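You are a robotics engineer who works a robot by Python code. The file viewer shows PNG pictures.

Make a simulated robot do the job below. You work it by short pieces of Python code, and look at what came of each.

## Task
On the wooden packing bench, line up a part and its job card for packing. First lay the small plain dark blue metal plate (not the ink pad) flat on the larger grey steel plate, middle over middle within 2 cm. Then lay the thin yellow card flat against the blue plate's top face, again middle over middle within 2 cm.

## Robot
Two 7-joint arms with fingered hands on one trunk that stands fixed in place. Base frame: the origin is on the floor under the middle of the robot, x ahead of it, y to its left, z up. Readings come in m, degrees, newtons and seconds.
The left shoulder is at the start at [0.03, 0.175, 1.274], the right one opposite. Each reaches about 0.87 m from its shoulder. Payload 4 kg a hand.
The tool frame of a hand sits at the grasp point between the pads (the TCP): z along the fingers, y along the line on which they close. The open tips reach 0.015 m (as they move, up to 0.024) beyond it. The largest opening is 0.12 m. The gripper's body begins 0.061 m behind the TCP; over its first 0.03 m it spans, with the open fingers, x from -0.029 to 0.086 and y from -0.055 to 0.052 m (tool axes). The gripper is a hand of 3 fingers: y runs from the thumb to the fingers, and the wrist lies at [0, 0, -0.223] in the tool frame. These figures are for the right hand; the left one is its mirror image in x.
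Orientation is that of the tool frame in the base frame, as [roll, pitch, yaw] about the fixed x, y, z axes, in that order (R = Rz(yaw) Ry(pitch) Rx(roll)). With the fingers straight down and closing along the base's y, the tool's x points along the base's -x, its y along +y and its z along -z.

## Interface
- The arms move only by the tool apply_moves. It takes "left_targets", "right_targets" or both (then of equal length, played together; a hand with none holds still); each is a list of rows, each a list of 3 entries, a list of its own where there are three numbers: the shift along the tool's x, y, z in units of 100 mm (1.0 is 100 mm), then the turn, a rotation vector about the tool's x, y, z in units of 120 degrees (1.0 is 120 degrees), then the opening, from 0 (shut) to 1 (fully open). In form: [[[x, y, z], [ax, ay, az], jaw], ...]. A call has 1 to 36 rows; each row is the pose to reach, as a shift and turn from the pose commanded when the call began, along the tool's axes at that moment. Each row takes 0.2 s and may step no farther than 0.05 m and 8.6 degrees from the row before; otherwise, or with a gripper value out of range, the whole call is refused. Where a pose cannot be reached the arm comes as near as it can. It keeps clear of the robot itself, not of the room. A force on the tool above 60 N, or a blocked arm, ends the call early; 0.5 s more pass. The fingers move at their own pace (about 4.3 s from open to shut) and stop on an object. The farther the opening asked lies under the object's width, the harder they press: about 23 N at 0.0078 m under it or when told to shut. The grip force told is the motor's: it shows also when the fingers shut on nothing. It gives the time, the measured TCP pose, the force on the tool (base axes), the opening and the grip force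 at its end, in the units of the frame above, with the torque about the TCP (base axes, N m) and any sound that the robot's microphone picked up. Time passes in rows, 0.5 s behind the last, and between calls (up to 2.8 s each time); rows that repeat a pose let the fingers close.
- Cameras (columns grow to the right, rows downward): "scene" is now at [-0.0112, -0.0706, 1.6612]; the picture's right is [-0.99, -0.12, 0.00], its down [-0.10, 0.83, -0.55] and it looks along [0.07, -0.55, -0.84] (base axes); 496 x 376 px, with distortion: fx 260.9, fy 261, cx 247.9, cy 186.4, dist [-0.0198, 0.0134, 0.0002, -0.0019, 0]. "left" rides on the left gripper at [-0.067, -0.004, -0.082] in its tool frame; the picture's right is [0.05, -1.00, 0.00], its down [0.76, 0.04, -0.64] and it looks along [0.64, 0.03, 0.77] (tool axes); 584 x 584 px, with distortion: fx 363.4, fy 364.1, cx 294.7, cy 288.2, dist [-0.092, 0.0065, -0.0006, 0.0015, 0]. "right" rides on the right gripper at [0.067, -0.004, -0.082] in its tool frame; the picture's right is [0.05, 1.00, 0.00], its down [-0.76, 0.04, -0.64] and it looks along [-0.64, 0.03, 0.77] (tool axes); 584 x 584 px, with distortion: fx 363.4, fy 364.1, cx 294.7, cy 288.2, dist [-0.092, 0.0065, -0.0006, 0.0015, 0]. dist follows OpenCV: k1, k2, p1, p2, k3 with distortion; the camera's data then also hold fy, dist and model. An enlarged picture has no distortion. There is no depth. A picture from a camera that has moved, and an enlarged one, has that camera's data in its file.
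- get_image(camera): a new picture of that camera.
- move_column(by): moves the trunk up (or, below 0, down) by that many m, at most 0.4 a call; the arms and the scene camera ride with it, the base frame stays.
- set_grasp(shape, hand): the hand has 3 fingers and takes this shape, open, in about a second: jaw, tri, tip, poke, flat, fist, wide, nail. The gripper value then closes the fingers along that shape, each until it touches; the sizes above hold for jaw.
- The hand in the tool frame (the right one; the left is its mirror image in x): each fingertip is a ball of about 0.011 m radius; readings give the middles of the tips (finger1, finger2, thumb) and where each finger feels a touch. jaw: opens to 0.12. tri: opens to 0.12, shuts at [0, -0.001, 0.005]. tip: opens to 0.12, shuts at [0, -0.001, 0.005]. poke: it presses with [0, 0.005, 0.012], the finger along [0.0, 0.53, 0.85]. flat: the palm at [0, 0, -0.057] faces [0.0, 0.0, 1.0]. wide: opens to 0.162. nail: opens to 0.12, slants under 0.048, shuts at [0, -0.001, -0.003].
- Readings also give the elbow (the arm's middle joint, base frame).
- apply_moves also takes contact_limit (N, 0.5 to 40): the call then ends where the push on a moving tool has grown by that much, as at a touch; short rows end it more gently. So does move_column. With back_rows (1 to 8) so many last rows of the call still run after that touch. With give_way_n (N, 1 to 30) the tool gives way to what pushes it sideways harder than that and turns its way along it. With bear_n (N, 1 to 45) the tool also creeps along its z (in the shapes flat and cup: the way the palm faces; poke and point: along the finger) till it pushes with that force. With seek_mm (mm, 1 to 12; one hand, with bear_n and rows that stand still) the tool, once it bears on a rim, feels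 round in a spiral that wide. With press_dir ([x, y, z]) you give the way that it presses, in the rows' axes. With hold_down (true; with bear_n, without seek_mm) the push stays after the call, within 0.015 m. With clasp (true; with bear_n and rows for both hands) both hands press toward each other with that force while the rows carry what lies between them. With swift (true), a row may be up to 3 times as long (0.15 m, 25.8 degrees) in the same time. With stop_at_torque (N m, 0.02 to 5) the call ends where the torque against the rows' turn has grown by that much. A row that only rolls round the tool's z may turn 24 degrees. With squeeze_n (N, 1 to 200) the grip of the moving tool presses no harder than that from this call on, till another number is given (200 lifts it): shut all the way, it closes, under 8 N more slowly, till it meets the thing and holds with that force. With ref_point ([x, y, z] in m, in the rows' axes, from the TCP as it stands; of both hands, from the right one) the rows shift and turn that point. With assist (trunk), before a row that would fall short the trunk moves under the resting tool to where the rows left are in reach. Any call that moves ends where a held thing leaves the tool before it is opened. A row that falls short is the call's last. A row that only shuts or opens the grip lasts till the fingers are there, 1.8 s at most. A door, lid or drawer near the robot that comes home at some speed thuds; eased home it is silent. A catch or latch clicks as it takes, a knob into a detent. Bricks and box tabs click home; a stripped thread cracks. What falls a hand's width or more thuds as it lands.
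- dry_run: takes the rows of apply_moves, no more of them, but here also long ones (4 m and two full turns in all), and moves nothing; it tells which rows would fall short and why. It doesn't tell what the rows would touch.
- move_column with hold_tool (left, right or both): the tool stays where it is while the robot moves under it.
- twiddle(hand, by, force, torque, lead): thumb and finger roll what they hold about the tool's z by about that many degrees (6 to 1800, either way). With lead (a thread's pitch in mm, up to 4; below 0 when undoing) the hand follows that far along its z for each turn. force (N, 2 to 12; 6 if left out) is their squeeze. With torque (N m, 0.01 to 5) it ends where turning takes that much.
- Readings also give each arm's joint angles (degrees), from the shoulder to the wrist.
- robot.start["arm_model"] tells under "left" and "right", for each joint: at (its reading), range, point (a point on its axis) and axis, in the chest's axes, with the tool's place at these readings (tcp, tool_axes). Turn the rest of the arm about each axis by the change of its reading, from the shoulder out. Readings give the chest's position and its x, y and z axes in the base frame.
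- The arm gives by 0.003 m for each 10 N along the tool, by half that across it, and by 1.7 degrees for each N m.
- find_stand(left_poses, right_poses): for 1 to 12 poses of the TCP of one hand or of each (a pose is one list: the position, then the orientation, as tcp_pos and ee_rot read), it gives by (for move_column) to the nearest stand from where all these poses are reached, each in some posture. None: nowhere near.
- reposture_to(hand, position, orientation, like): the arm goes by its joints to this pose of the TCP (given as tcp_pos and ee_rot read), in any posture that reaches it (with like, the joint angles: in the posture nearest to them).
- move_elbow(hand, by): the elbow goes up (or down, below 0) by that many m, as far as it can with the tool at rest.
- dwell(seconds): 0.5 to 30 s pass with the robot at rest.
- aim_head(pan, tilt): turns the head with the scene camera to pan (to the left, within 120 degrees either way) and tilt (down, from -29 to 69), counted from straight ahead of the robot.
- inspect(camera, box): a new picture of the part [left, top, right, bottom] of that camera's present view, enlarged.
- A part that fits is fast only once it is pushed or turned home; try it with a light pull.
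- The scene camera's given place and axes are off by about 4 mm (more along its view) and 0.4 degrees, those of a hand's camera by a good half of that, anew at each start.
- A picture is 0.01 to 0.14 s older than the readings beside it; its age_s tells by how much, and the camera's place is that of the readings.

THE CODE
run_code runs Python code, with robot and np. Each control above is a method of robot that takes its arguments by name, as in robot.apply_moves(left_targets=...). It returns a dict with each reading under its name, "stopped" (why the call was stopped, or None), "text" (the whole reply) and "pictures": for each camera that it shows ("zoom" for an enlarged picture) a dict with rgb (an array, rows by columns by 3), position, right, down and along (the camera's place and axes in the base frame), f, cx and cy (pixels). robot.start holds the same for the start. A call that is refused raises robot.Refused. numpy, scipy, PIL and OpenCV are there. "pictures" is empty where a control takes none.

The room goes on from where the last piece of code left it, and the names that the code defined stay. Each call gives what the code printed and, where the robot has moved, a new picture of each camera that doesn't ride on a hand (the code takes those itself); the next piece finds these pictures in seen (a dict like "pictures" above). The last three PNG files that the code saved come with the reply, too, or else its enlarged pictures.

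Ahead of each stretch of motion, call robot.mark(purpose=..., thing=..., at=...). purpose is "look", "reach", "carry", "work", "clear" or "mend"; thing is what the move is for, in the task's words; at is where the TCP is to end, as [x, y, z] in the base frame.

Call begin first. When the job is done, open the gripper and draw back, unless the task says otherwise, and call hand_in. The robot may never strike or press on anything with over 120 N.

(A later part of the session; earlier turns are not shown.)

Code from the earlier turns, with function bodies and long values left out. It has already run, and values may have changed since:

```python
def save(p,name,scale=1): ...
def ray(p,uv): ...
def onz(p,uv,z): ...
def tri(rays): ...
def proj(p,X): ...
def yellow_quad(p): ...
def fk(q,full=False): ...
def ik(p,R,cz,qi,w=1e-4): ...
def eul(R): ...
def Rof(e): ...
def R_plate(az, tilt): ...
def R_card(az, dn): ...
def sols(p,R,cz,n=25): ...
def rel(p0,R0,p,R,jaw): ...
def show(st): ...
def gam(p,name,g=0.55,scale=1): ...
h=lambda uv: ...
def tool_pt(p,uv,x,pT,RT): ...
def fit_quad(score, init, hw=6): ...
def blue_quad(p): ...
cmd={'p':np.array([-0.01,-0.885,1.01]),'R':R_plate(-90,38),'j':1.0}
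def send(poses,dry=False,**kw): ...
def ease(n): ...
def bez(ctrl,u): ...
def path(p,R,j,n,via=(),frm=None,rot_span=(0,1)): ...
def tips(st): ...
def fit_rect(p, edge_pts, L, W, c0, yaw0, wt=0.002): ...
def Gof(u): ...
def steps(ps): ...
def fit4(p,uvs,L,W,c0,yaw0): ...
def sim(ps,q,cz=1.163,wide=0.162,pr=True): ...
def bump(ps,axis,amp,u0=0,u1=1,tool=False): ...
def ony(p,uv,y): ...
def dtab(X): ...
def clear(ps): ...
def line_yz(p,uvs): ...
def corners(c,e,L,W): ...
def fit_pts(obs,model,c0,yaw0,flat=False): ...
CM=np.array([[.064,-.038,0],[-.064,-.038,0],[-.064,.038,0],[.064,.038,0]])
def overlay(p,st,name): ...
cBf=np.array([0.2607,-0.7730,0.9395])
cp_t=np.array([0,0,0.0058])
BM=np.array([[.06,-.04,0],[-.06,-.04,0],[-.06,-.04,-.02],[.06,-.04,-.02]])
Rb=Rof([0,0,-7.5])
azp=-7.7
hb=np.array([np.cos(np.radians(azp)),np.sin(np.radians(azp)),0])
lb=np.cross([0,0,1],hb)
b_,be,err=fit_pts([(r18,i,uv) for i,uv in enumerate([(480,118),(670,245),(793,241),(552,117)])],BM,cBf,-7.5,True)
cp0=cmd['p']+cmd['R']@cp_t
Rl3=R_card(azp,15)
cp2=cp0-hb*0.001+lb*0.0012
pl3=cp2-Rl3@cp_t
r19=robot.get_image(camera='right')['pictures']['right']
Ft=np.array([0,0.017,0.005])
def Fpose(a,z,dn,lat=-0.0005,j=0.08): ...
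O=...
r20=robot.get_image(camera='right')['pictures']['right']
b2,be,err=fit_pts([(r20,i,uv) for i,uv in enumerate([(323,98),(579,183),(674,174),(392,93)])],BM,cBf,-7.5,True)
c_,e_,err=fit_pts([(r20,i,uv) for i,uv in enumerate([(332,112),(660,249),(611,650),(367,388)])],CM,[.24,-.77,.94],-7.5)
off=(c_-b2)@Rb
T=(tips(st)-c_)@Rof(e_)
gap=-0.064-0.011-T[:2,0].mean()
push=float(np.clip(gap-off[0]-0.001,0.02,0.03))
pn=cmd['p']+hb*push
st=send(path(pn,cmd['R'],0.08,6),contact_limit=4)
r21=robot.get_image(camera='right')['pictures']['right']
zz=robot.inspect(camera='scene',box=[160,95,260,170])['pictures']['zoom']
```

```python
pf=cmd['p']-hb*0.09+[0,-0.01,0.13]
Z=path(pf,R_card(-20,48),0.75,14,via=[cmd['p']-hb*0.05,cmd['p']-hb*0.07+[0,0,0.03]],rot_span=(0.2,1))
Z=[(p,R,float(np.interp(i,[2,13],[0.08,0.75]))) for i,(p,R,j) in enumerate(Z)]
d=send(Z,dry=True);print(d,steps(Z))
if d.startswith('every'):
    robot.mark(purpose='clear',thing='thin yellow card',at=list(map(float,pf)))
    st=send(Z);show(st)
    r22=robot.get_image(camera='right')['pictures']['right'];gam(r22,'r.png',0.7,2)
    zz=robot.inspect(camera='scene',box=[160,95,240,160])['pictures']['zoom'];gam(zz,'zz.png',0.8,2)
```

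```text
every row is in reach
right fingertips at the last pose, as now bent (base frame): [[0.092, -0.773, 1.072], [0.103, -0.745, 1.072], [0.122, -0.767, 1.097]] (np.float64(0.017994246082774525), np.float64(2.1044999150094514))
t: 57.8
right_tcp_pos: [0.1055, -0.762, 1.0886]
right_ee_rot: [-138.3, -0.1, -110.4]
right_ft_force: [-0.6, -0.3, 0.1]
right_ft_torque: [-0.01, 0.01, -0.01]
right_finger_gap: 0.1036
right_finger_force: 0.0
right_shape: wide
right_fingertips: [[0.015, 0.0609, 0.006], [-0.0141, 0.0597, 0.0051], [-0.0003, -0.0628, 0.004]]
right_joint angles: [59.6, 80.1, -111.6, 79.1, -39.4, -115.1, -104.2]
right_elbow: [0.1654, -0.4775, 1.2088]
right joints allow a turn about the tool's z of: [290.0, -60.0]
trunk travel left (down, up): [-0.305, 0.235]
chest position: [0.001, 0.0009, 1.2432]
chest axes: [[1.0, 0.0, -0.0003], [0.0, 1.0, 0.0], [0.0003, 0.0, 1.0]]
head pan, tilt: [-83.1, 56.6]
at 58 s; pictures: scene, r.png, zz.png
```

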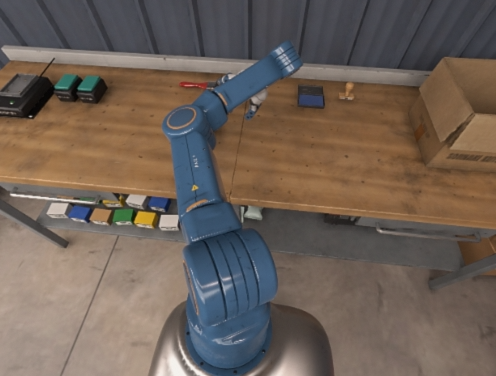

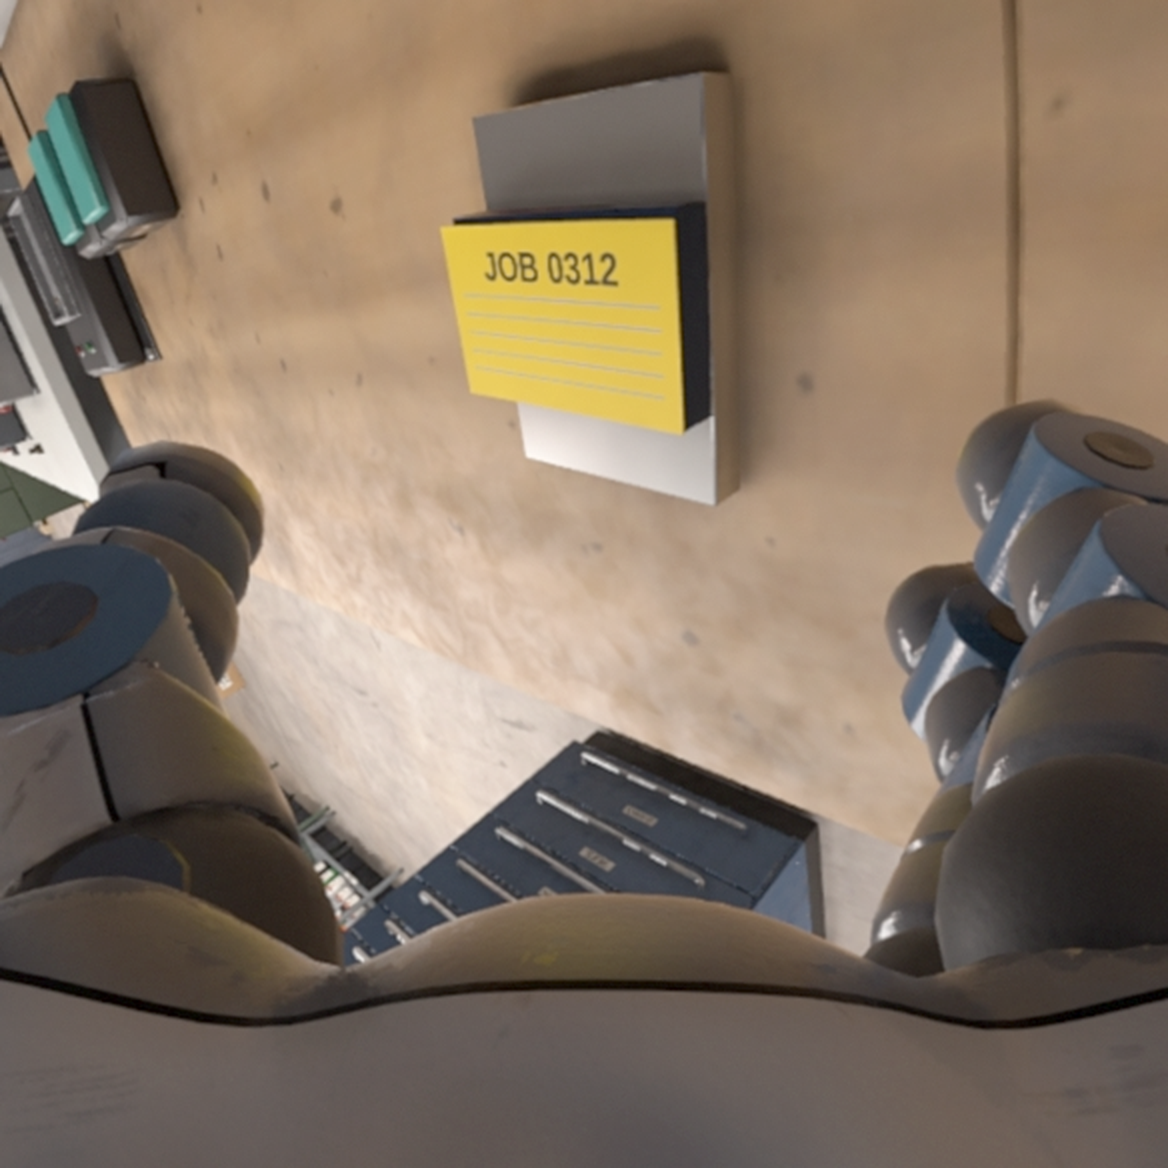

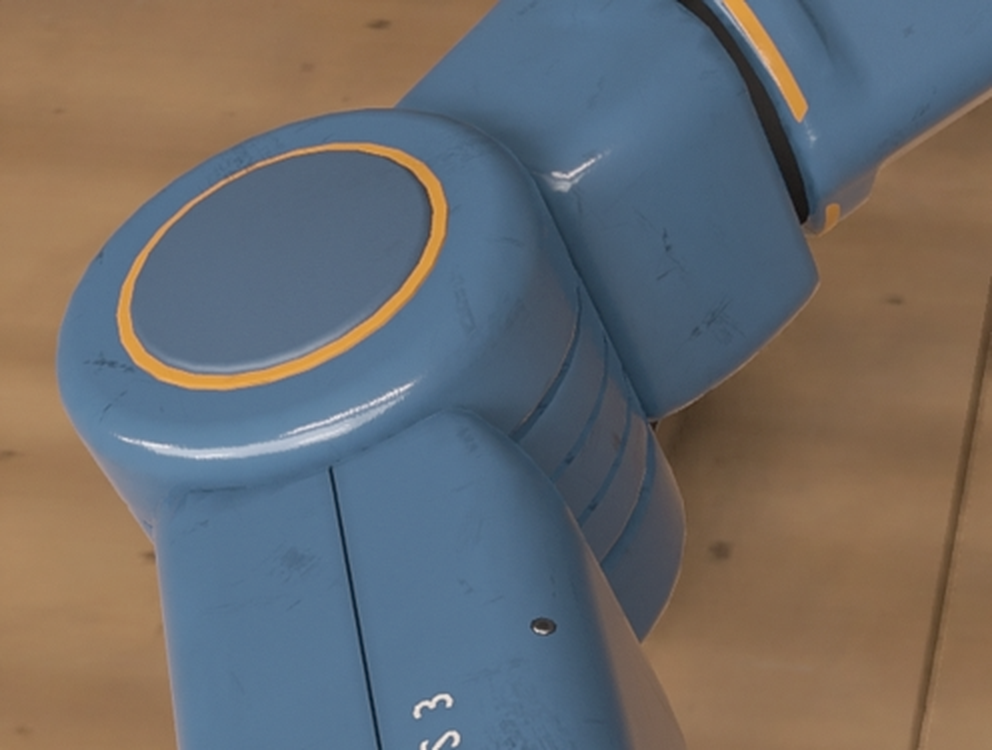

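```python
SM=np.array([[.06,-.08,0],[-.06,-.08,0],[-.06,.08,0],[.06,.08,0]])
s3,se,er1=fit_pts([(r22,i,uv) for i,uv in enumerate([(473,117),(703,72),(716,505),(525,457)])],SM,[.26,-.77,.92],-7.5,True)
BM2=np.array([[.06,-.04,0],[-.06,-.04,0],[-.06,-.04,-.02],[-.06,.04,-.02]])
b3,be,er2=fit_pts([(r22,i,uv) for i,uv in enumerate([(454,218),(675,207),(704,202),(709,416)])],BM2,cBf,-7.5,True)
c3,ce,er3=fit_pts([(r22,i,uv) for i,uv in enumerate([(441,227),(674,219),(683,433),(470,392)])],CM,cBf,-7.5)
print(s3,se,er1);print(b3,be,er2);print(c3,ce,er3);print('blue-steel',b3-s3,'card-blue',c3-b3)
zf=robot.inspect(camera='right',box=[180,20,420,260])['pictures']['zoom'];gam(zf,'zf.png',0.7,1.5)
```

```text
[ 0.26   -0.7745  0.9167] [ 0.0083  0.0008 -7.5246] 0.8452372742889338
[ 0.2629 -0.7751  0.9344] [ 0.006   0.0006 -8.1269] 1.247300880479088
[ 0.2633 -0.7742  0.939 ] [ 0.8561  0.0021 -7.7329] 0.08382359109543813
blue-steel [ 0.0029 -0.0006  0.0176] card-blue [0.0004 0.001  0.0047]
at 58 s; pictures: zf.png
```

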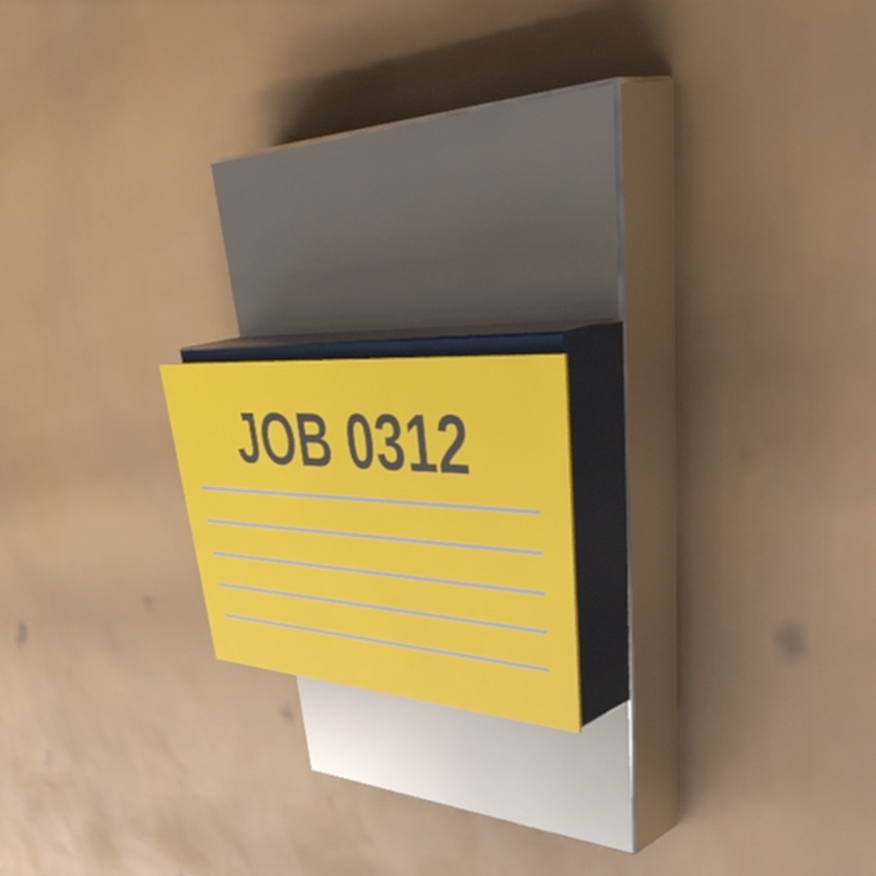

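Request:
hand_in()

```text
Handed in.
```

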